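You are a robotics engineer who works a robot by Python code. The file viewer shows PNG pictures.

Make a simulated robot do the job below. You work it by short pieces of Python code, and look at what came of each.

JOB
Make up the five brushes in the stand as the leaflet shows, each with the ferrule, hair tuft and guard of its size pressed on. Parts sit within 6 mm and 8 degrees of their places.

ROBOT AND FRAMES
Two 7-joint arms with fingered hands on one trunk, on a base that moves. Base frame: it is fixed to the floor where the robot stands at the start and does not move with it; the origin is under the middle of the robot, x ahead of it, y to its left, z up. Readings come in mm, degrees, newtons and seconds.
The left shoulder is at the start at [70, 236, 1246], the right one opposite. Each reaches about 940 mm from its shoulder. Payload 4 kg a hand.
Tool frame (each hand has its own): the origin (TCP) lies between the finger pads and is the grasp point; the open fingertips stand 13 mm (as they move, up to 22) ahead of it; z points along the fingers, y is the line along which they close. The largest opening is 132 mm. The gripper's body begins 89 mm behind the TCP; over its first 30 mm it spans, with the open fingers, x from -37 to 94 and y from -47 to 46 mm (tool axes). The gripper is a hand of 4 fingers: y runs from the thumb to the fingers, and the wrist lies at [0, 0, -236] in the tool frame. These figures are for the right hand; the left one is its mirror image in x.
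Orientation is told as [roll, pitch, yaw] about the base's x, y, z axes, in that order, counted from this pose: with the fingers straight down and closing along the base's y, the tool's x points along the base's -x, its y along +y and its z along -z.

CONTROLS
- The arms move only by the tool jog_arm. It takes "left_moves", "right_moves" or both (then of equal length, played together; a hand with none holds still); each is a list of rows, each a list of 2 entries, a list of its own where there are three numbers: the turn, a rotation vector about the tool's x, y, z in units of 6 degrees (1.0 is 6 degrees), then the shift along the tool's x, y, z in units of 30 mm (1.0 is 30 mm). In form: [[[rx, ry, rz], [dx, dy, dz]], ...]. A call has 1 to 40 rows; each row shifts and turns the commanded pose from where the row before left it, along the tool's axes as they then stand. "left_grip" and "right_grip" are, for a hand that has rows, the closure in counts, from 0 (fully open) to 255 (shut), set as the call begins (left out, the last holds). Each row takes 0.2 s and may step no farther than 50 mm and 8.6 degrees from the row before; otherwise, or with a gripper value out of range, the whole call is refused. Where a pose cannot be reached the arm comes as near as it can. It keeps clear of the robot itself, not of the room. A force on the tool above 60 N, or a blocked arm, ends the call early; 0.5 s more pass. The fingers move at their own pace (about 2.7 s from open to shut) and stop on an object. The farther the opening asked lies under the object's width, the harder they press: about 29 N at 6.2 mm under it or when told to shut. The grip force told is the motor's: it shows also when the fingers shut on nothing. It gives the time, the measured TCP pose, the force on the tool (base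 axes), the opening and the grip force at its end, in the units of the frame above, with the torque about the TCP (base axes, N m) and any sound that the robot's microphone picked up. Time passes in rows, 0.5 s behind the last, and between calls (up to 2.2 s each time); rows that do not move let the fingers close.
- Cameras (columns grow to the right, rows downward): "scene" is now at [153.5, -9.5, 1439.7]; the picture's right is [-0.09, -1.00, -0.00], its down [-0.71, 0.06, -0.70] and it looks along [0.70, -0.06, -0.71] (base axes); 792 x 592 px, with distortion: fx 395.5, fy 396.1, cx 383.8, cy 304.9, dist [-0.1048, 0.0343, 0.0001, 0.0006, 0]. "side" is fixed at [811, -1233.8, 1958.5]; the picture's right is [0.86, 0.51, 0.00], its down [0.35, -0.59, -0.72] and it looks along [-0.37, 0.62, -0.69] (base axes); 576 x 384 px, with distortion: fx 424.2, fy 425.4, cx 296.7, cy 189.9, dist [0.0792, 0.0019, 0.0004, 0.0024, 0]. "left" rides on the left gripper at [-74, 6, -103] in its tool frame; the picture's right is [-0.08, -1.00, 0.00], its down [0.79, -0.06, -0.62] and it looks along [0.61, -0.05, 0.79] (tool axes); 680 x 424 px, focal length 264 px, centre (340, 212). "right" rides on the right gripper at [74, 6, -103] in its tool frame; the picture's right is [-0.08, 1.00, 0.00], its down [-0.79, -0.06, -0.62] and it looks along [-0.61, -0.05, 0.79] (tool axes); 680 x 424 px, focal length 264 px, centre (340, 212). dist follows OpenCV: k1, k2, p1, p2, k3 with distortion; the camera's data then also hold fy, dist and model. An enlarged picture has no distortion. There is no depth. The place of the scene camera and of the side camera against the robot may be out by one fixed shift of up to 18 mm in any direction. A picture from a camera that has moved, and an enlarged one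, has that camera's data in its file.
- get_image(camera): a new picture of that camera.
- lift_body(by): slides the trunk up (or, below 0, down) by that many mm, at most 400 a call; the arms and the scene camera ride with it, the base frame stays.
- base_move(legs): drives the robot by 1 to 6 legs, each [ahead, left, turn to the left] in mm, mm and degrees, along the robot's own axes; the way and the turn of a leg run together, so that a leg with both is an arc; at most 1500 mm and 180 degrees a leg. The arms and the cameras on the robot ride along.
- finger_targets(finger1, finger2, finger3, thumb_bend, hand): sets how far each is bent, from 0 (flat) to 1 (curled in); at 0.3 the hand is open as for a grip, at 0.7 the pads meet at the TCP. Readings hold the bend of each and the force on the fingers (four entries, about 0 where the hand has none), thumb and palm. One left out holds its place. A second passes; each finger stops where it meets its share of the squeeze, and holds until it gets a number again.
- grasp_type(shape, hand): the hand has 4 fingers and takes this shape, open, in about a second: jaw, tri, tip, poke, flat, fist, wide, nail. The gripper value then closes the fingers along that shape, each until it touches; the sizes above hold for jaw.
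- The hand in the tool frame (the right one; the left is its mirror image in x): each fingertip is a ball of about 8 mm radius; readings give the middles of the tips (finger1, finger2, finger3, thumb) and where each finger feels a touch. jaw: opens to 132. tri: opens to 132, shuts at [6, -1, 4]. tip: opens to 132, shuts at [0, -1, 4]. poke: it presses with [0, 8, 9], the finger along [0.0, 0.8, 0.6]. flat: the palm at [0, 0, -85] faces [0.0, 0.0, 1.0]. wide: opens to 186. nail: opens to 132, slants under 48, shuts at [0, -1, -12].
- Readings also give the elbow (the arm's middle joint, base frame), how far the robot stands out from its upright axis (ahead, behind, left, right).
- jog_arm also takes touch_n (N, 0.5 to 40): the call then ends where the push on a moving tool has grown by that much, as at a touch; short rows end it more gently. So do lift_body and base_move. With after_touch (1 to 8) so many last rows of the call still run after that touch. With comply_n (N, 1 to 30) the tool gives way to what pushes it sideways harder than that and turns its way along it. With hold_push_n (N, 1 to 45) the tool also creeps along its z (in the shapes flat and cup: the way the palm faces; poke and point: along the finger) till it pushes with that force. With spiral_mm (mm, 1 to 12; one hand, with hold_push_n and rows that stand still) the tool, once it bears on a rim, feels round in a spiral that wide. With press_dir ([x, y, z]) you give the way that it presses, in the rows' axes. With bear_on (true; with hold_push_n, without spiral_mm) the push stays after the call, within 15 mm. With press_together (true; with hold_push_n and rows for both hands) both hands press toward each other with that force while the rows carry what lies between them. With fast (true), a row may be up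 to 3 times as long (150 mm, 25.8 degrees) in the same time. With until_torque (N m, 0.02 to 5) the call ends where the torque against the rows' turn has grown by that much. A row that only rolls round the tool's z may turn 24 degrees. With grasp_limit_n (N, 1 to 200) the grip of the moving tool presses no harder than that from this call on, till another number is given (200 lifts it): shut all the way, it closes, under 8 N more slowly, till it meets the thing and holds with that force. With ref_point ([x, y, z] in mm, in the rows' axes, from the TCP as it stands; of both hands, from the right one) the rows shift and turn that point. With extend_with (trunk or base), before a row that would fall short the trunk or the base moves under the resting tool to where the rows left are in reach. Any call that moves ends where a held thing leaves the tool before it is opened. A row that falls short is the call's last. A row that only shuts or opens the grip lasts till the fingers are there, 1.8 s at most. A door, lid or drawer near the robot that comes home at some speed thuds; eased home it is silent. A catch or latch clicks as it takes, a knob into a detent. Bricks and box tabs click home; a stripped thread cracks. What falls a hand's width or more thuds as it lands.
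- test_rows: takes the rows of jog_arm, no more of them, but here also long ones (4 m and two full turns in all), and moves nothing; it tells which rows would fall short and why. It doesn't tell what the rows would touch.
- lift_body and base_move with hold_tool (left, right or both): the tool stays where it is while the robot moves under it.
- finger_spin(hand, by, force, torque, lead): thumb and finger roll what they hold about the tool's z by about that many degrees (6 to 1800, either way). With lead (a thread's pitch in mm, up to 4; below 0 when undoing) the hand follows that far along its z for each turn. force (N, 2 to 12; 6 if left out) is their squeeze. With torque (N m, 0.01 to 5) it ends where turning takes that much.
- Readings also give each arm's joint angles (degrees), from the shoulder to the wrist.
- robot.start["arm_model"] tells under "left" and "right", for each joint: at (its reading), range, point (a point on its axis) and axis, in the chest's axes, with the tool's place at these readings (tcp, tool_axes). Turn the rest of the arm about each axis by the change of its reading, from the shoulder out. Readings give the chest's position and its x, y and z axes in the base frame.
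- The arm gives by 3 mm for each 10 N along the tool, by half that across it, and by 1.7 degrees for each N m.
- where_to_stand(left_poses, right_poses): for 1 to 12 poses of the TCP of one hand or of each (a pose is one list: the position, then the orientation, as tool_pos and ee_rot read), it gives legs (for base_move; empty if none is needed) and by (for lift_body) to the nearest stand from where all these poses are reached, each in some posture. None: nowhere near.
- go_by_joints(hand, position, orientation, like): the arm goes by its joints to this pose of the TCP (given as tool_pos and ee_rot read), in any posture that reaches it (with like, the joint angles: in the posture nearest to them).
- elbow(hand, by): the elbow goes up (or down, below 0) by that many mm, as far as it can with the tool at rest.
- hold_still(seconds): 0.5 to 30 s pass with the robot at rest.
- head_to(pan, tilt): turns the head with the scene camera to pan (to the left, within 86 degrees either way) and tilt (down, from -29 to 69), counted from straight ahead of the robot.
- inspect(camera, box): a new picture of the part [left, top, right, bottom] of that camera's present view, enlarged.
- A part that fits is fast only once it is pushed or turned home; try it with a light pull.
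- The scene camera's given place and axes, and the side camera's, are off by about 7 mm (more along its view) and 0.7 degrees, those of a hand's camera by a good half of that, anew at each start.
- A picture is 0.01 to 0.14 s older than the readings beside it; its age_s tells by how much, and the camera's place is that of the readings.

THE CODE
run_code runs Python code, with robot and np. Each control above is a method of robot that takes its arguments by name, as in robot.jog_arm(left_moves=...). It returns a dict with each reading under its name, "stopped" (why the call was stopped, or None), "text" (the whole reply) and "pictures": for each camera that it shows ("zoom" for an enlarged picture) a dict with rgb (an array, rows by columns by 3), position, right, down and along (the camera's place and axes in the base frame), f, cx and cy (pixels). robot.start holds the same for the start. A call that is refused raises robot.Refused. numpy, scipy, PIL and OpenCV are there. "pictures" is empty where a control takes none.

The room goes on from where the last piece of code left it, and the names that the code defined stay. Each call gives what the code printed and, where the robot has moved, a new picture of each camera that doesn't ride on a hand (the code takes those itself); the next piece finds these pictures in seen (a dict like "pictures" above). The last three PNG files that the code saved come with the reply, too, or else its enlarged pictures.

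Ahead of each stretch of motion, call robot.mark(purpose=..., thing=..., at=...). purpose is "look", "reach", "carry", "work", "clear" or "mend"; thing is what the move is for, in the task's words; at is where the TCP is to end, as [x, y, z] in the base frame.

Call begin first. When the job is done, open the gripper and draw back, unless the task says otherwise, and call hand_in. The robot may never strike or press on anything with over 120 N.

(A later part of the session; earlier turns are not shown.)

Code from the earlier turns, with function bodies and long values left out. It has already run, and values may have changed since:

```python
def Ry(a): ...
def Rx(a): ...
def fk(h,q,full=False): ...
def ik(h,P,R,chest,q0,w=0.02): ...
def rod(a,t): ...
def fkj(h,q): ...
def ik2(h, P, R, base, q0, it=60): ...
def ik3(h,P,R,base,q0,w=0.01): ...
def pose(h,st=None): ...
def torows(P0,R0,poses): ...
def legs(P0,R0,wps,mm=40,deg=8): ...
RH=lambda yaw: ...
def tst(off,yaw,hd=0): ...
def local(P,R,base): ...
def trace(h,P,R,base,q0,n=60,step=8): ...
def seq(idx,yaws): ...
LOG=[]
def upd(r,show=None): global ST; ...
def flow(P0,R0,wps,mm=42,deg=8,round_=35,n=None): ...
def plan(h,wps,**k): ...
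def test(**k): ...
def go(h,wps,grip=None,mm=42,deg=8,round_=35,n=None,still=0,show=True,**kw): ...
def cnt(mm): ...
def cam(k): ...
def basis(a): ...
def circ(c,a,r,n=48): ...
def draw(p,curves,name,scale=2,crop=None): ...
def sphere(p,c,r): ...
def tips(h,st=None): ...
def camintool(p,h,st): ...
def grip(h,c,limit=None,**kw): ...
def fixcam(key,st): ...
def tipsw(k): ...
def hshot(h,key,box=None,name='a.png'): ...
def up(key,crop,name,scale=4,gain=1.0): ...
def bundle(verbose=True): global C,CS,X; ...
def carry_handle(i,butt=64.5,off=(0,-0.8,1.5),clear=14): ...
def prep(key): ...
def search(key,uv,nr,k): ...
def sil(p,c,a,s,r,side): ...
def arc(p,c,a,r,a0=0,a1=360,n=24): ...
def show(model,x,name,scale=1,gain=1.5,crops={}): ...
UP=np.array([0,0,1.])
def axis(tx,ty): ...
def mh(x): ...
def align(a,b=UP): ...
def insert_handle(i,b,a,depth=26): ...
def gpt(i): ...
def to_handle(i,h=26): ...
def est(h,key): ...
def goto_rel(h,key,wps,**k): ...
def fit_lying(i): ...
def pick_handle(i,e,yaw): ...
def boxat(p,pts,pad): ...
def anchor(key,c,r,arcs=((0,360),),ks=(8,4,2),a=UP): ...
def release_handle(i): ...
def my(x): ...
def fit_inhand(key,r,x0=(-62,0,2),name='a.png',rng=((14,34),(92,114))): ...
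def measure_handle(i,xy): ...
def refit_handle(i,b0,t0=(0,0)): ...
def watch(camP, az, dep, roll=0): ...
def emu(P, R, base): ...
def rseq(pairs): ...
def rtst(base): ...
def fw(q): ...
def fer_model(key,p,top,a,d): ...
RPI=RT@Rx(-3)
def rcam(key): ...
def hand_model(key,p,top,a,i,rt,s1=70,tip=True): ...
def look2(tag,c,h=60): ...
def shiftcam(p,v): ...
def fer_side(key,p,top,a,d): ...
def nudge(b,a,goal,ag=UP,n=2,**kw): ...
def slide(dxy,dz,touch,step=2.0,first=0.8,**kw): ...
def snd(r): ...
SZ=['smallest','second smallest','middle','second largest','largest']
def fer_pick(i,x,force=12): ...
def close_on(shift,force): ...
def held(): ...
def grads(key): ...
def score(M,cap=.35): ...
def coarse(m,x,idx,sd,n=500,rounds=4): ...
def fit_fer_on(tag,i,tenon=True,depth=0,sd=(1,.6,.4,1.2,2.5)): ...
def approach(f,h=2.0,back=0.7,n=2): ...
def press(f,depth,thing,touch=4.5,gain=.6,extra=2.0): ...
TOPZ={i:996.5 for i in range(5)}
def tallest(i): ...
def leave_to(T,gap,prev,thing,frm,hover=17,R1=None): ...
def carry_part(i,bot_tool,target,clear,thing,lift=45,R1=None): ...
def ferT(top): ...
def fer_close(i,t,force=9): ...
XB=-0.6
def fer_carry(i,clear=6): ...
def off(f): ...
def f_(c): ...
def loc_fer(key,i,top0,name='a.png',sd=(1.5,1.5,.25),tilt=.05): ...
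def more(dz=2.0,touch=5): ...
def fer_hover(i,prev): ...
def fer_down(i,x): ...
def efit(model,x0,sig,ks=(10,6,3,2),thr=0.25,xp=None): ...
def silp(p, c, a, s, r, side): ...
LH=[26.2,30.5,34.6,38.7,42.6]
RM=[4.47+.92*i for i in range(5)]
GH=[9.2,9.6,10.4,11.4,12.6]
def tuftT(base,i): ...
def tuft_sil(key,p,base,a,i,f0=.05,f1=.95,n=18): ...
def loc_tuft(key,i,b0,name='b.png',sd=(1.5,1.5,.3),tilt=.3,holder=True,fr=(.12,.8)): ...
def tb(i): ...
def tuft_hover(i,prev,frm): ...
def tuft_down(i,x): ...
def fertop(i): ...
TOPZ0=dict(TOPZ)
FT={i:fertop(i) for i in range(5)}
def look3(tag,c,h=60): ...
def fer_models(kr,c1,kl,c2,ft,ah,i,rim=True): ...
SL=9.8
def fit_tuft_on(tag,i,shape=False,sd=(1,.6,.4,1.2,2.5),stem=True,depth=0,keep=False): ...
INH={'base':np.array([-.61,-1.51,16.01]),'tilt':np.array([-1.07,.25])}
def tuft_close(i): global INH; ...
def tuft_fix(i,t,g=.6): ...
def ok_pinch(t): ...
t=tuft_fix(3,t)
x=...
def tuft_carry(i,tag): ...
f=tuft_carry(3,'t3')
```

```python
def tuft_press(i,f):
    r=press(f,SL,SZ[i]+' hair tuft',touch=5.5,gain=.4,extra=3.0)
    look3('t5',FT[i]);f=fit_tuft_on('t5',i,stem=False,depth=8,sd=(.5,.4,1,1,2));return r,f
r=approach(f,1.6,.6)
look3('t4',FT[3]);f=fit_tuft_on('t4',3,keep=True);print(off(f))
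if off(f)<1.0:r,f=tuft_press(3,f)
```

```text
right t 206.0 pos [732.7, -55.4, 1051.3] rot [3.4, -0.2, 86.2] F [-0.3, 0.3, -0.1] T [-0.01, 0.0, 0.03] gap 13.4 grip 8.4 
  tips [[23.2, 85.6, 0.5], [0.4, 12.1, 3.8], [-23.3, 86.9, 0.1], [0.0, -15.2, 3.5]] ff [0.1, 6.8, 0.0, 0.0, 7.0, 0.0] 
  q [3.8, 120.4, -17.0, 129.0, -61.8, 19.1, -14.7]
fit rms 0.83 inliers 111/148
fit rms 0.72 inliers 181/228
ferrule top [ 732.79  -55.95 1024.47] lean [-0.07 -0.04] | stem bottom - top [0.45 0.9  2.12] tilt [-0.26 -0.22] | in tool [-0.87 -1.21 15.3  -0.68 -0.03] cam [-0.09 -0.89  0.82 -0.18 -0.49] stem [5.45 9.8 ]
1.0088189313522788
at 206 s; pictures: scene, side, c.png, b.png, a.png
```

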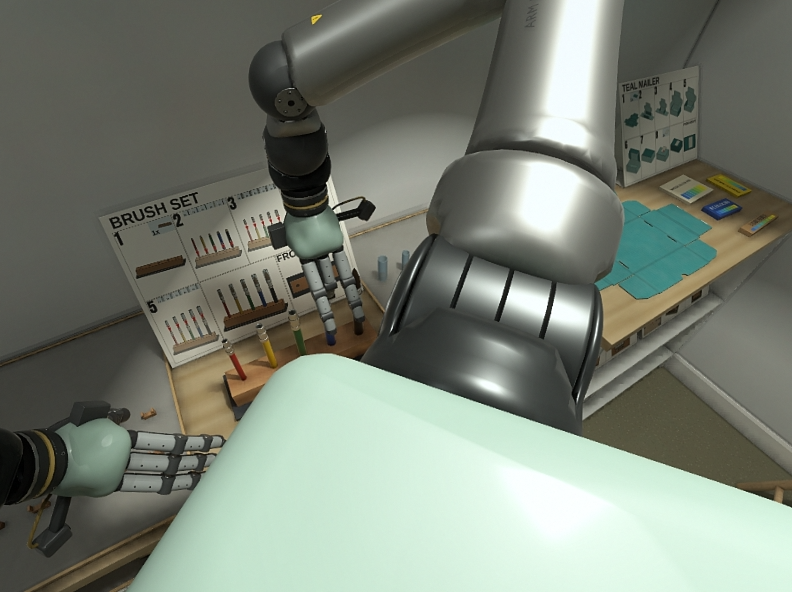

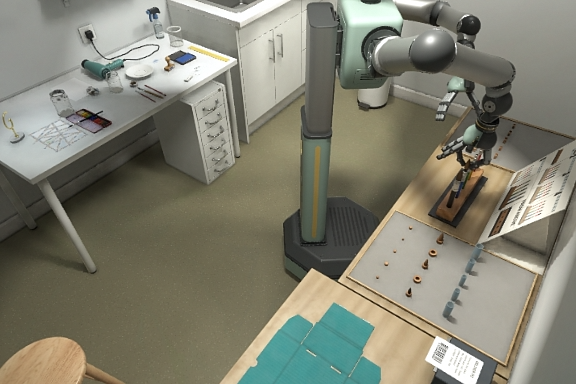

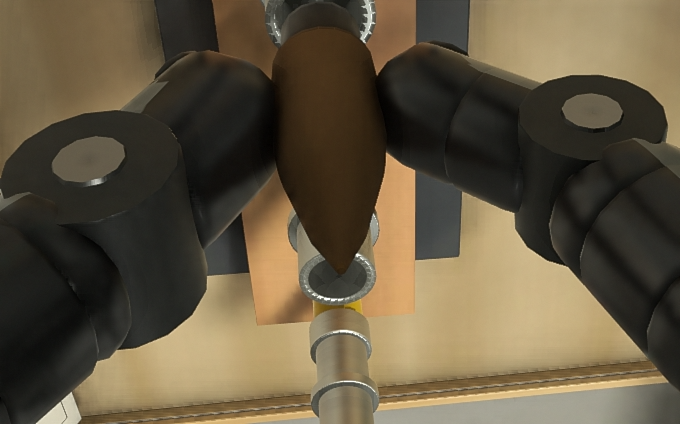

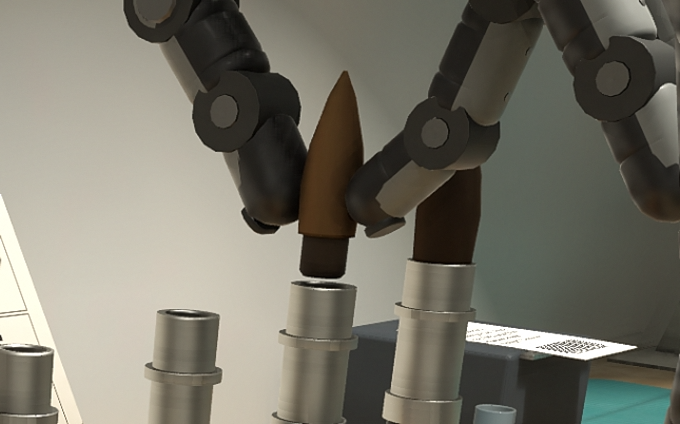

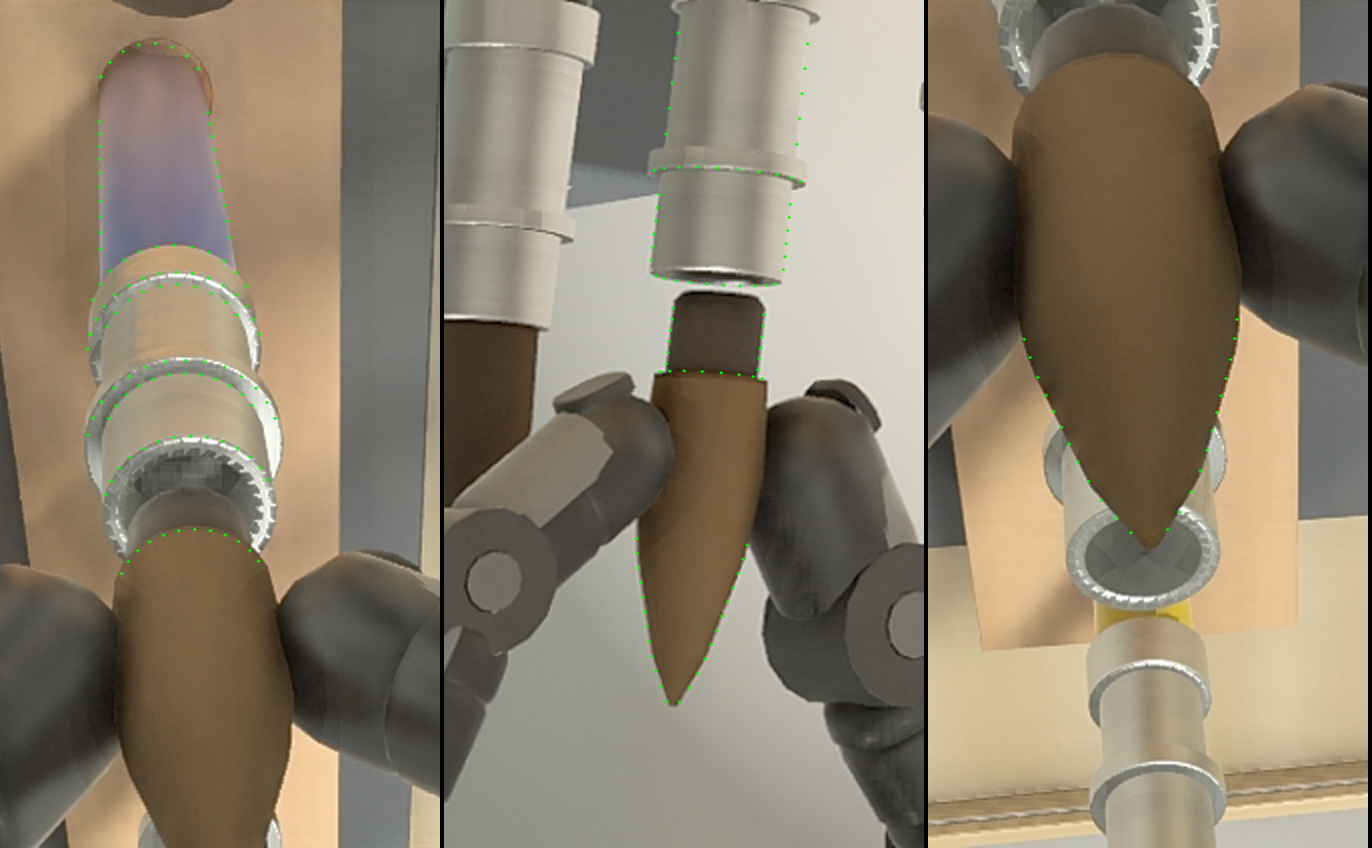

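```python
r,f=tuft_press(3,f)
```

```text
right t 207.9 pos [729.3, -56.3, 1038.7] rot [3.4, -0.2, 86.2] F [0.0, 0.0, 4.8] T [0.02, -0.03, 0.01] gap 13.6 grip 8.2 
  tips [[22.1, 87.7, 0.0], [0.4, 12.1, 3.8], [-23.3, 86.9, 0.1], [0.0, -15.2, 3.5]] ff [0.1, 7.8, 0.0, 0.1, 7.7, 0.0] 
  q [2.9, 119.2, -17.9, 129.2, -61.1, 17.0, -14.8]
went [ -3.4  -0.9 -12.6] [None, [-0.5, 6.5, 3.5], None, [0.5, -8.0, 3.2]] ['heard: snap']
fit rms 0.80 inliers 110/148
fit rms 0.65 inliers 173/216
ferrule top [ 730.96  -56.92 1024.46] lean [-0.86 -0.46] | stem bottom - top [ 0.17 -0.2  -9.94] tilt [-0.81  0.08] | in tool [ 0.04 -0.99 13.74 -1.23  0.27] cam [ 0.84 -1.55 -0.43 -0.28 -0.12] stem [5.45 9.8 ]
at 208 s; pictures: scene, side, c.png, b.png, a.png
```

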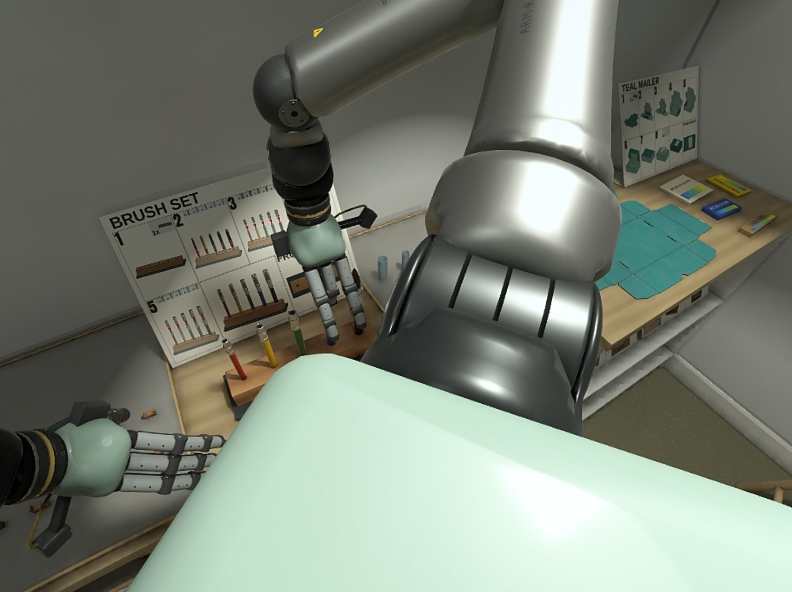

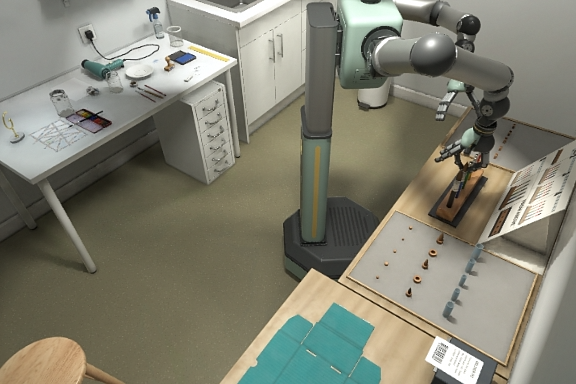

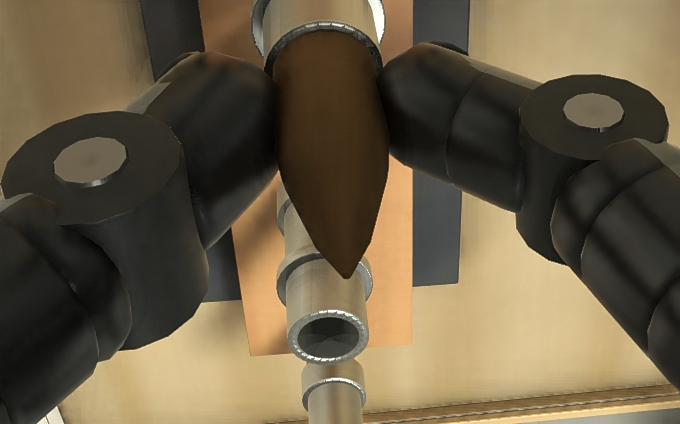

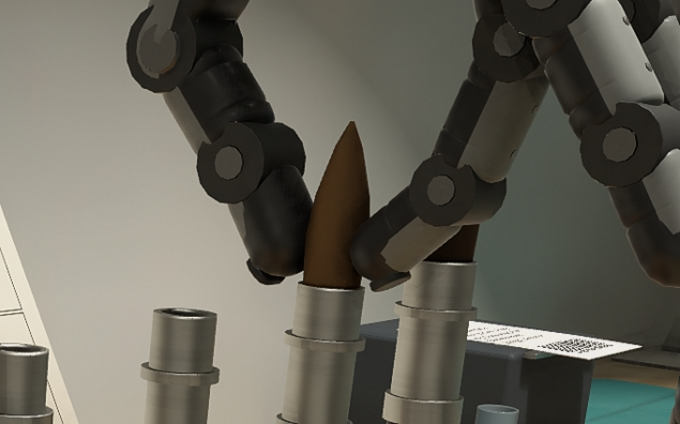

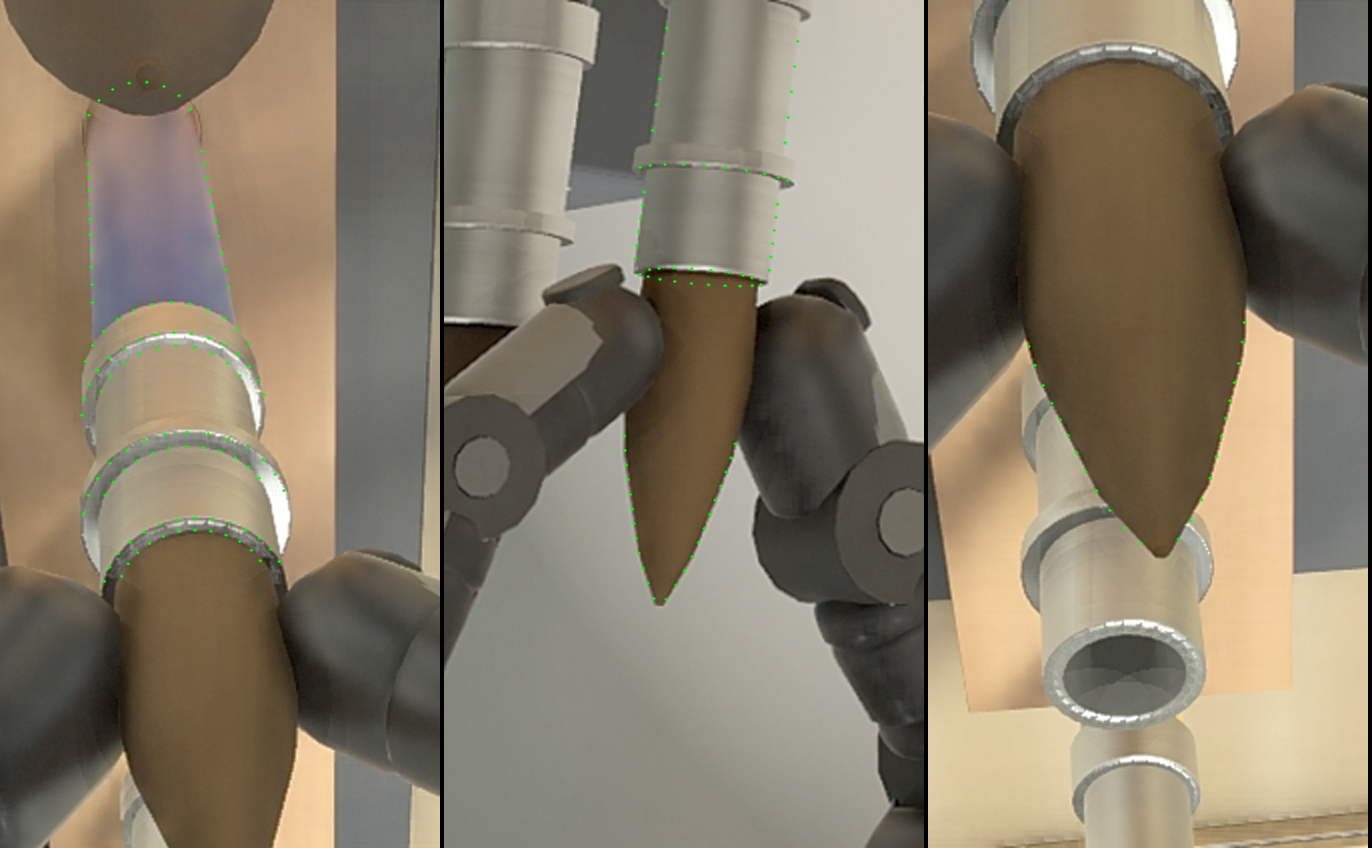

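```python
def tuft_next(i):
    TOPZ[i+1]=TOPZ0[i+1]+LH[i+1]
    x=tuft_hover(i,SZ[i+1]+' hair tuft',i+1);return x
x=tuft_next(2)
```

```text
right t 213.3 pos [743.7, -240.5, 901.5] rot [3.2, -0.1, 85.7] F [-0.1, -0.7, -0.5] T [-0.01, -0.01, 0.0] gap 33.8 grip 0.0 
  tips [[22.5, 102.9, -11.6], [0.3, 23.8, 4.4], [-23.4, 102.4, -12.4], [0.3, -25.7, 4.2]] ff [0.0, 0.0, 0.0, 0.0, 0.0, 0.1] 
  q [17.5, 112.2, -64.1, 108.0, -43.6, 10.1, -46.2]
fit rms 0.71 inliers 69/80
rt0_a base [ 745.27 -242.33  875.86   -0.45   -0.41] pinch point in tool [ 1.86 -2.38 15.06]
at 213 s; pictures: scene, side, a.png, b.png
```

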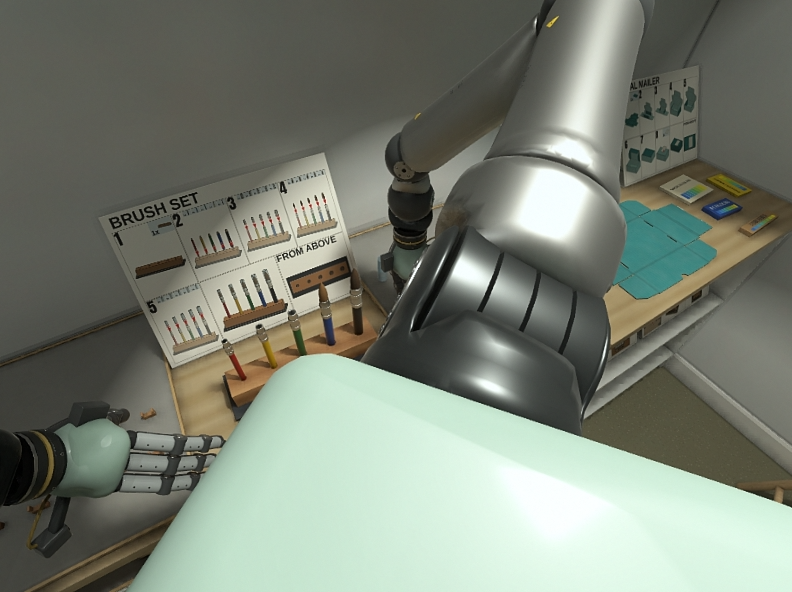

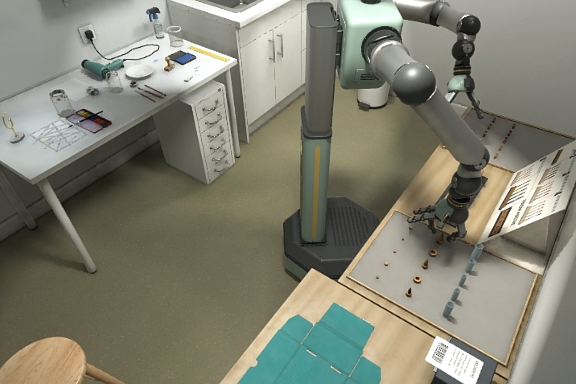

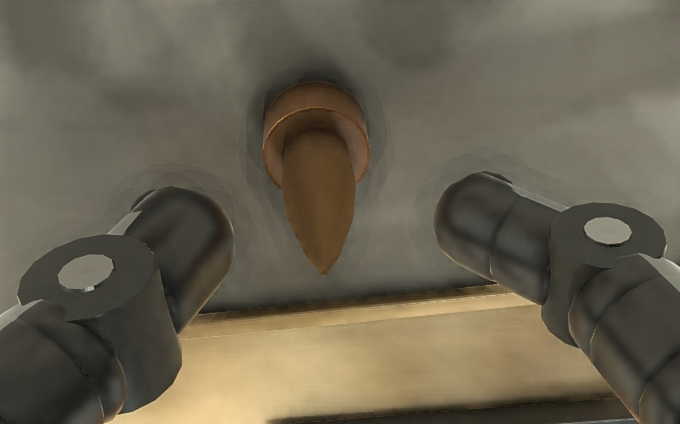

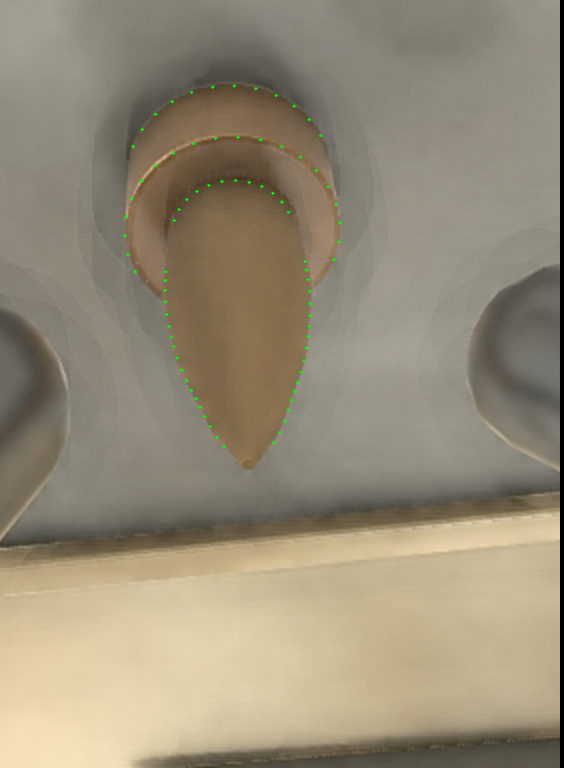

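```python
def tuft_down(i,x):
    P,R=est('right','rt0_a');T=tuftT(x[:3],i)+[0,0,.8];e=R.T@(T-P)
    for k,db in((0,.3),(1,.8)):e[k]=np.sign(e[k])*max(0,abs(e[k])-db)
    goto_rel('right','rt0_a',[(P+R@e,R)],mm=8,right_grip=cnt(2*RM[i]+14))
    hshot('right','rt1_a',[255,140,425,290]);P1,R1=est('right','rt1_a')
    x=loc_tuft('rt1_a',i,tb(i)+[0,.7,-.3],sd=(1.2,1.2,.3));return R1.T@(x[:3]+[0,0,GH[i]]-P1)
def ok_pinch(t):return abs(t[0]-XB+.3)<1.1 and abs(t[1]+.5)<2.0 and 3.3<t[2]<7
t=tuft_down(2,x);print(t)
if ok_pinch(t):x=tuft_close(2)
```

```text
right t 214.4 pos [744.5, -242.3, 895.8] rot [3.1, -0.1, 85.6] F [-0.1, -0.2, 0.4] T [0.0, 0.03, -0.01] gap 27.7 grip 0.0 
  tips [[23.0, 102.4, -12.0], [-0.1, 20.9, 5.0], [-22.8, 100.8, -10.0], [-0.2, -22.6, 3.2]] ff [0.1, 0.0, 0.0, 0.1, 0.0, 0.1] 
  q [17.2, 111.4, -64.4, 106.9, -43.1, 9.9, -46.6]
fit rms 0.65 inliers 69/80
rt1_a base [ 744.98 -240.89  875.84   -0.12   -0.03] pinch point in tool [-0.65 -0.08  9.12]
[-0.65 -0.1   9.12]
at 214 s; pictures: scene, side, a.png, b.png
```

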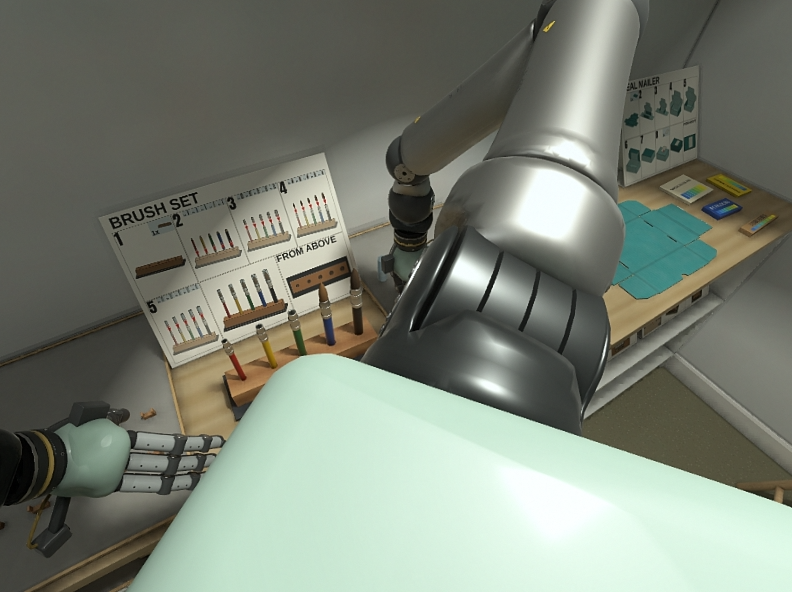

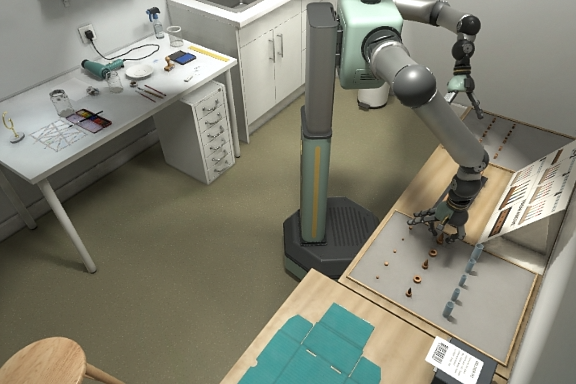

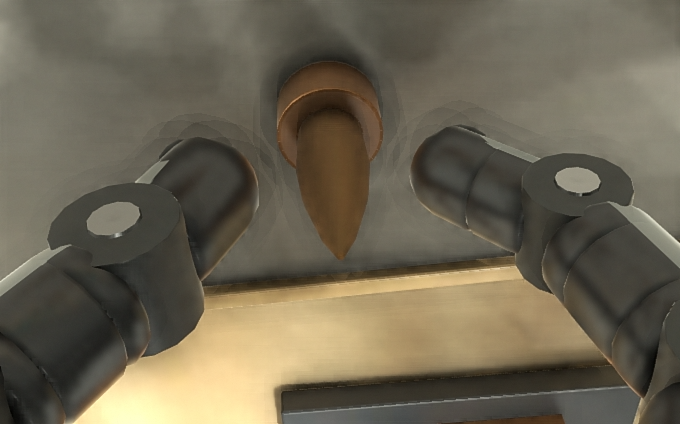

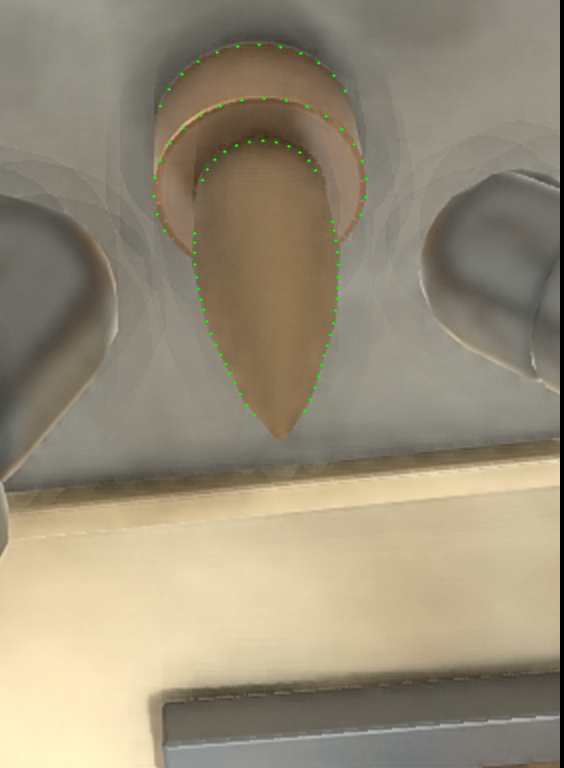

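```python
def loc_tuft2(key,i,b0,zs=3):
    p=rcam(key)
    def m(x):
        b=x[:3];a=axis(*x[3:5])
        return tuft_sil(key,p,b,a,i,.06,.8)+[(key,p,arc(p,b,a,.89*RM[i],-70,70,12)),(key,p,arc(p,b,UP,8+i,-120,120,30)),(key,p,arc(p,b-[0,0,10.4],UP,8+i,-65,65,12))]
    x=efit(m,[*b0,0,0],[3,3,zs,.2,.2],ks=(3,2,2));show(m,x,'b.png',2,1.6,{key:[200,40,480,424]})
    P,R=est('right',key);t=R.T@(x[:3]+[0,0,GH[i]]-P);print(key,x,t);return t
loc_tuft2('rt0_a',2,[745.27,-242.33,875.86]);loc_tuft2('rt1_a',2,[744.98,-240.89,875.84])
print(est('right','rt1_a')[0],[ (l['t'],l['right_tool_pos']) for l in LOG[-4:]])
```

```text
fit rms 0.58 inliers 77/90
rt0_a [ 745.17 -242.22  875.58   -0.01   -0.02] [ 1.68 -2.37 15.35]
fit rms 0.59 inliers 77/90
rt1_a [ 744.96 -240.92  875.9    -0.02   -0.02] [-0.62 -0.07  9.06]
[ 745.33 -241.58  895.35] [(207.9, [729.3, -56.3, 1038.7]), (210.4, [729.6, -56.7, 1038.5]), (213.3, [743.7, -240.5, 901.5]), (214.4, [744.5, -242.3, 895.8])]
at 214 s; pictures: b.png
```

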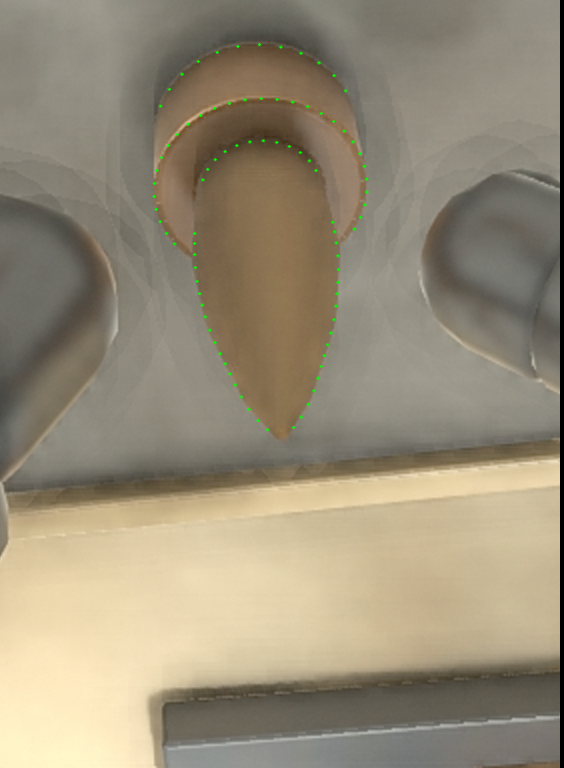

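```python
def tuft_fix(i,t,g=(.6,.4,.9)):
    e=(t-[XB-.3,-.5,4.9])*np.array(g)
    upd(robot.jog_arm(right_moves=[[[0,0,0],(e/30).tolist()]],right_grip=cnt(2*RM[i]+9)),['right'])
    hshot('right','rt1_a',[255,140,425,290]);P1,R1=est('right','rt1_a')
    x=loc_tuft('rt1_a',i,tb(i)+[0,1.2,-.3],sd=(1.2,1.2,.3));return R1.T@(x[:3]+[0,0,GH[i]]-P1)
t=tuft_fix(2,t);print(t)
if ok_pinch(t):x=tuft_close(2)
```

```text
right t 215.1 pos [745.3, -242.9, 890.3] rot [3.1, -0.1, 85.6] F [-0.5, -0.2, 0.4] T [-0.01, 0.01, -0.02] gap 23.6 grip 4.7 
  tips [[23.0, 102.4, -12.0], [-0.2, 17.1, 4.4], [-23.1, 98.9, -9.3], [0.6, -19.9, 2.9]] ff [0.0, 0.1, 0.1, 0.0, 0.0, 0.1] 
  q [17.0, 110.9, -64.7, 106.7, -42.8, 9.6, -46.7]
fit rms 0.70 inliers 64/80
rt1_a base [ 745.05 -242.4   875.87    0.03   -0.1 ] pinch point in tool [-0.21 -0.29  3.9 ]
[-0.23 -0.28  3.9 ]
right t 216.2 pos [745.2, -243.0, 890.4] rot [3.1, -0.1, 85.6] F [-0.6, -0.1, 0.2] T [-0.02, 0.0, 0.01] gap 9.4 grip 9.0 
  tips [[23.0, 98.5, -8.6], [0.8, 12.0, 4.6], [-23.4, 97.0, -6.7], [0.0, -13.4, 3.6]] ff [0.0, 6.0, 0.0, 0.0, 6.1, 0.0] 
  q [17.0, 110.9, -64.7, 106.7, -42.8, 9.6, -46.7]
[None, [1.2, 7.5, 3.5], None, [-0.5, -6.0, 3.3]]
fit rms 0.85 inliers 34/48
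rt2_a base [ 744.01 -241.99  876.18    0.28   -1.28] pinch point in tool [-0.44  0.64  3.74]
at 216 s; pictures: scene, side, a.png, b.png
```

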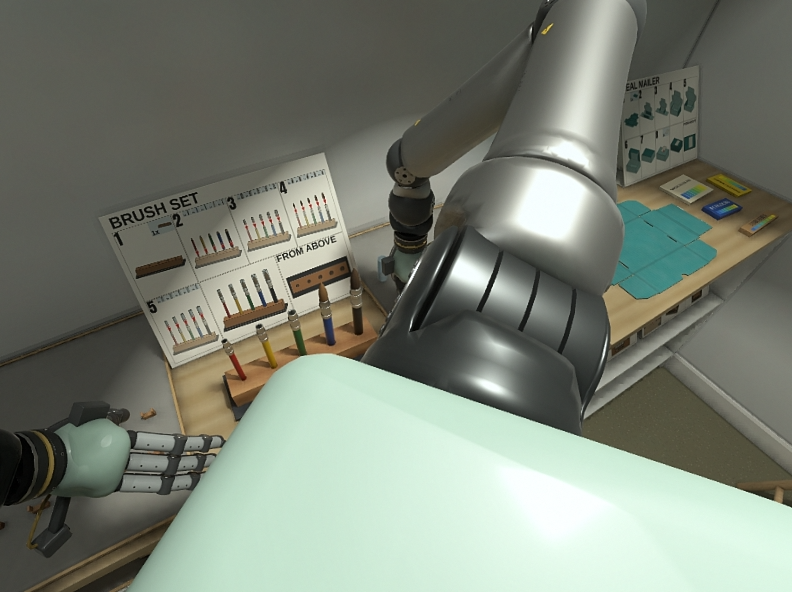

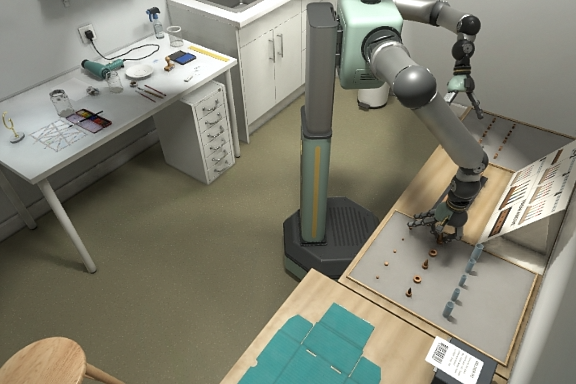

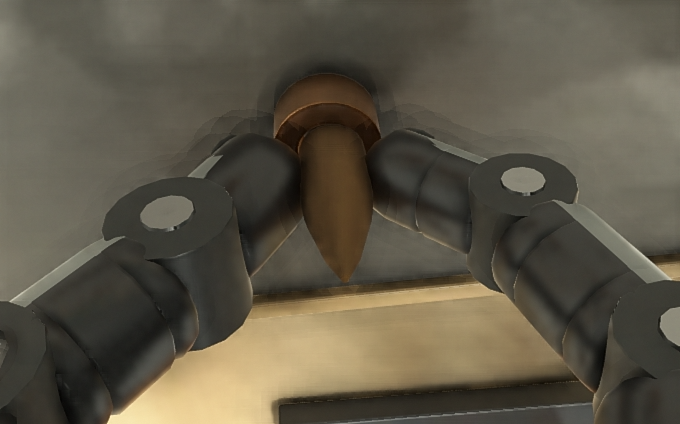

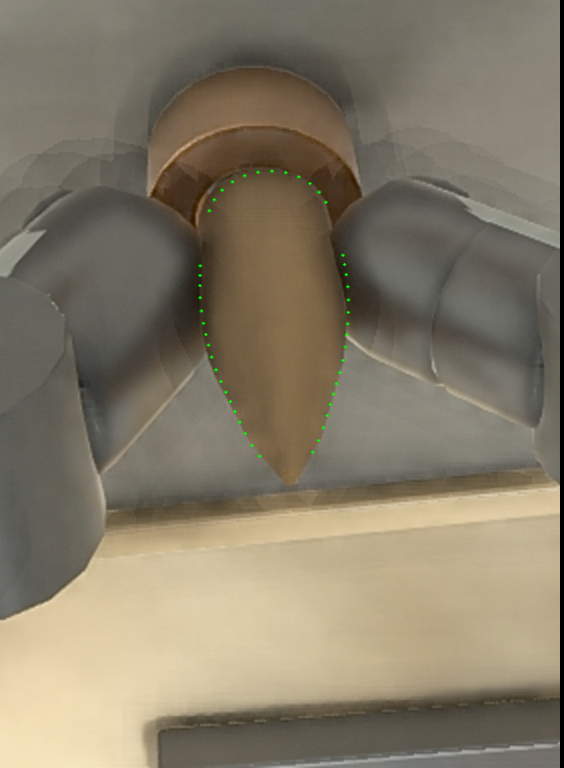

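```python
f=tuft_carry(2,'t3')
```

```text
right t 219.7 pos [737.9, -0.9, 1050.6] rot [3.0, 0.0, 86.2] F [-0.4, -0.3, 0.3] T [0.02, 0.02, 0.03] gap 10.3 grip 8.9 
  tips [[22.7, 89.6, -1.6], [0.8, 12.0, 4.6], [-22.3, 83.7, 1.8], [0.9, -12.9, 2.5]] ff [0.0, 8.0, 0.0, 0.0, 8.2, 0.0] 
  q [-11.4, 122.5, -0.6, 128.8, -59.5, 19.1, -5.6]
fit rms 0.81 inliers 113/148
fit rms 0.66 inliers 218/252
ferrule top [ 738.29   -0.34 1021.42] lean [-0.2  -0.05] | stem bottom - top [-0.2  -1.24  6.52] tilt [-2.08 -0.45] | in tool [-0.29 -0.29 13.19 -2.06 -0.52] cam [-1.13 -1.19  0.3  -0.34 -0.66] stem [4.75 9.8 ]
off 1.2586208470908684
at 220 s; pictures: scene, side, c.png, b.png, a.png
```

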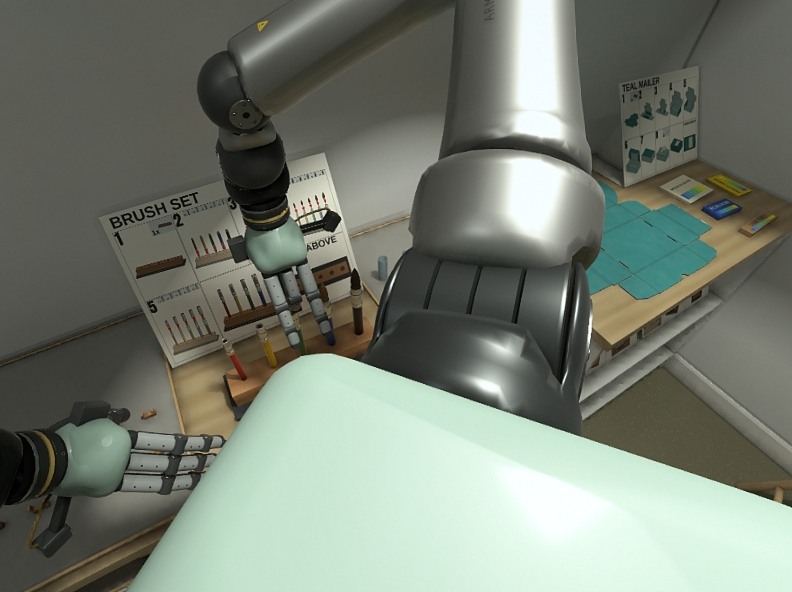

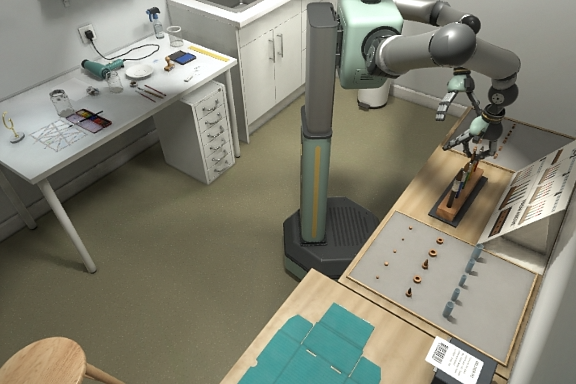

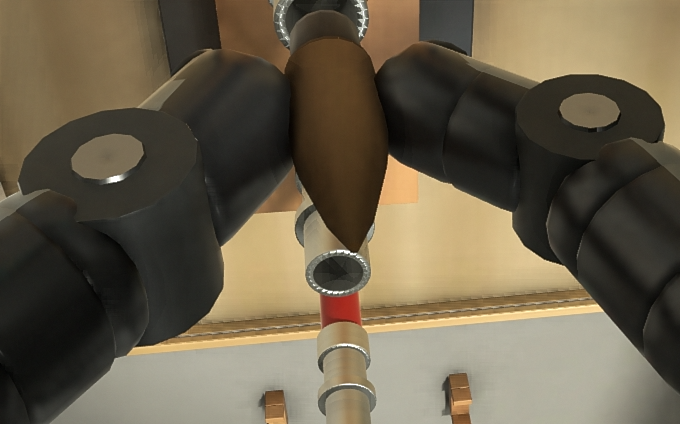

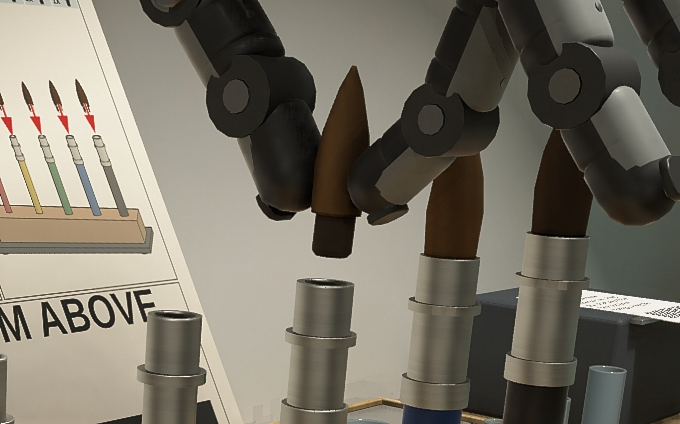

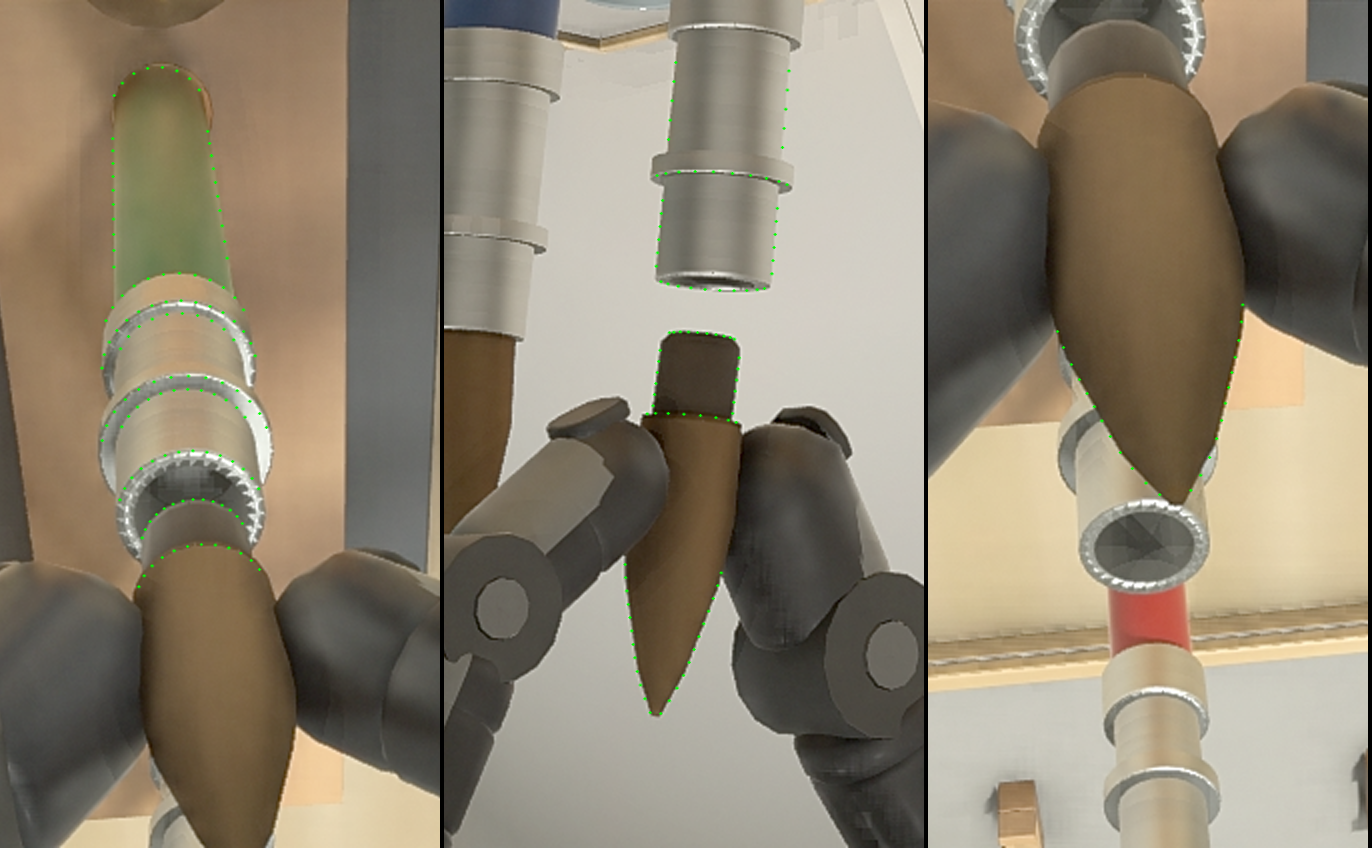

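```python
r=approach(f,1.6,.6)
look3('t4',FT[2]);f=fit_tuft_on('t4',2,keep=True);print(off(f))
if off(f)<1.1:r,f=tuft_press(2,f)
```

```text
right t 220.5 pos [738.9, -1.9, 1046.7] rot [4.8, 0.7, 86.2] F [1.0, 0.0, 0.4] T [-0.03, 0.0, 0.01] gap 10.3 grip 9.1 
  tips [[22.7, 89.6, -1.6], [0.8, 12.0, 4.6], [-22.3, 83.7, 1.8], [0.9, -12.9, 2.5]] ff [0.0, 8.0, 0.0, 0.1, 8.0, 0.1] 
  q [-14.2, 123.0, 0.5, 127.0, -59.3, 20.7, -6.3]
fit rms 0.88 inliers 106/148
fit rms 0.67 inliers 200/228
ferrule top [ 738.7    -0.2  1021.46] lean [-0.01  0.02] | stem bottom - top [-0.43 -1.99  1.85] tilt [-0.24  0.05] | in tool [-0.29 -0.3  13.21 -2.09 -0.52] cam [ 0.19 -1.08  0.08  0.08 -0.57] stem [4.75 9.8 ]
2.037859989460432
at 220 s; pictures: scene, side, c.png, b.png, a.png
```

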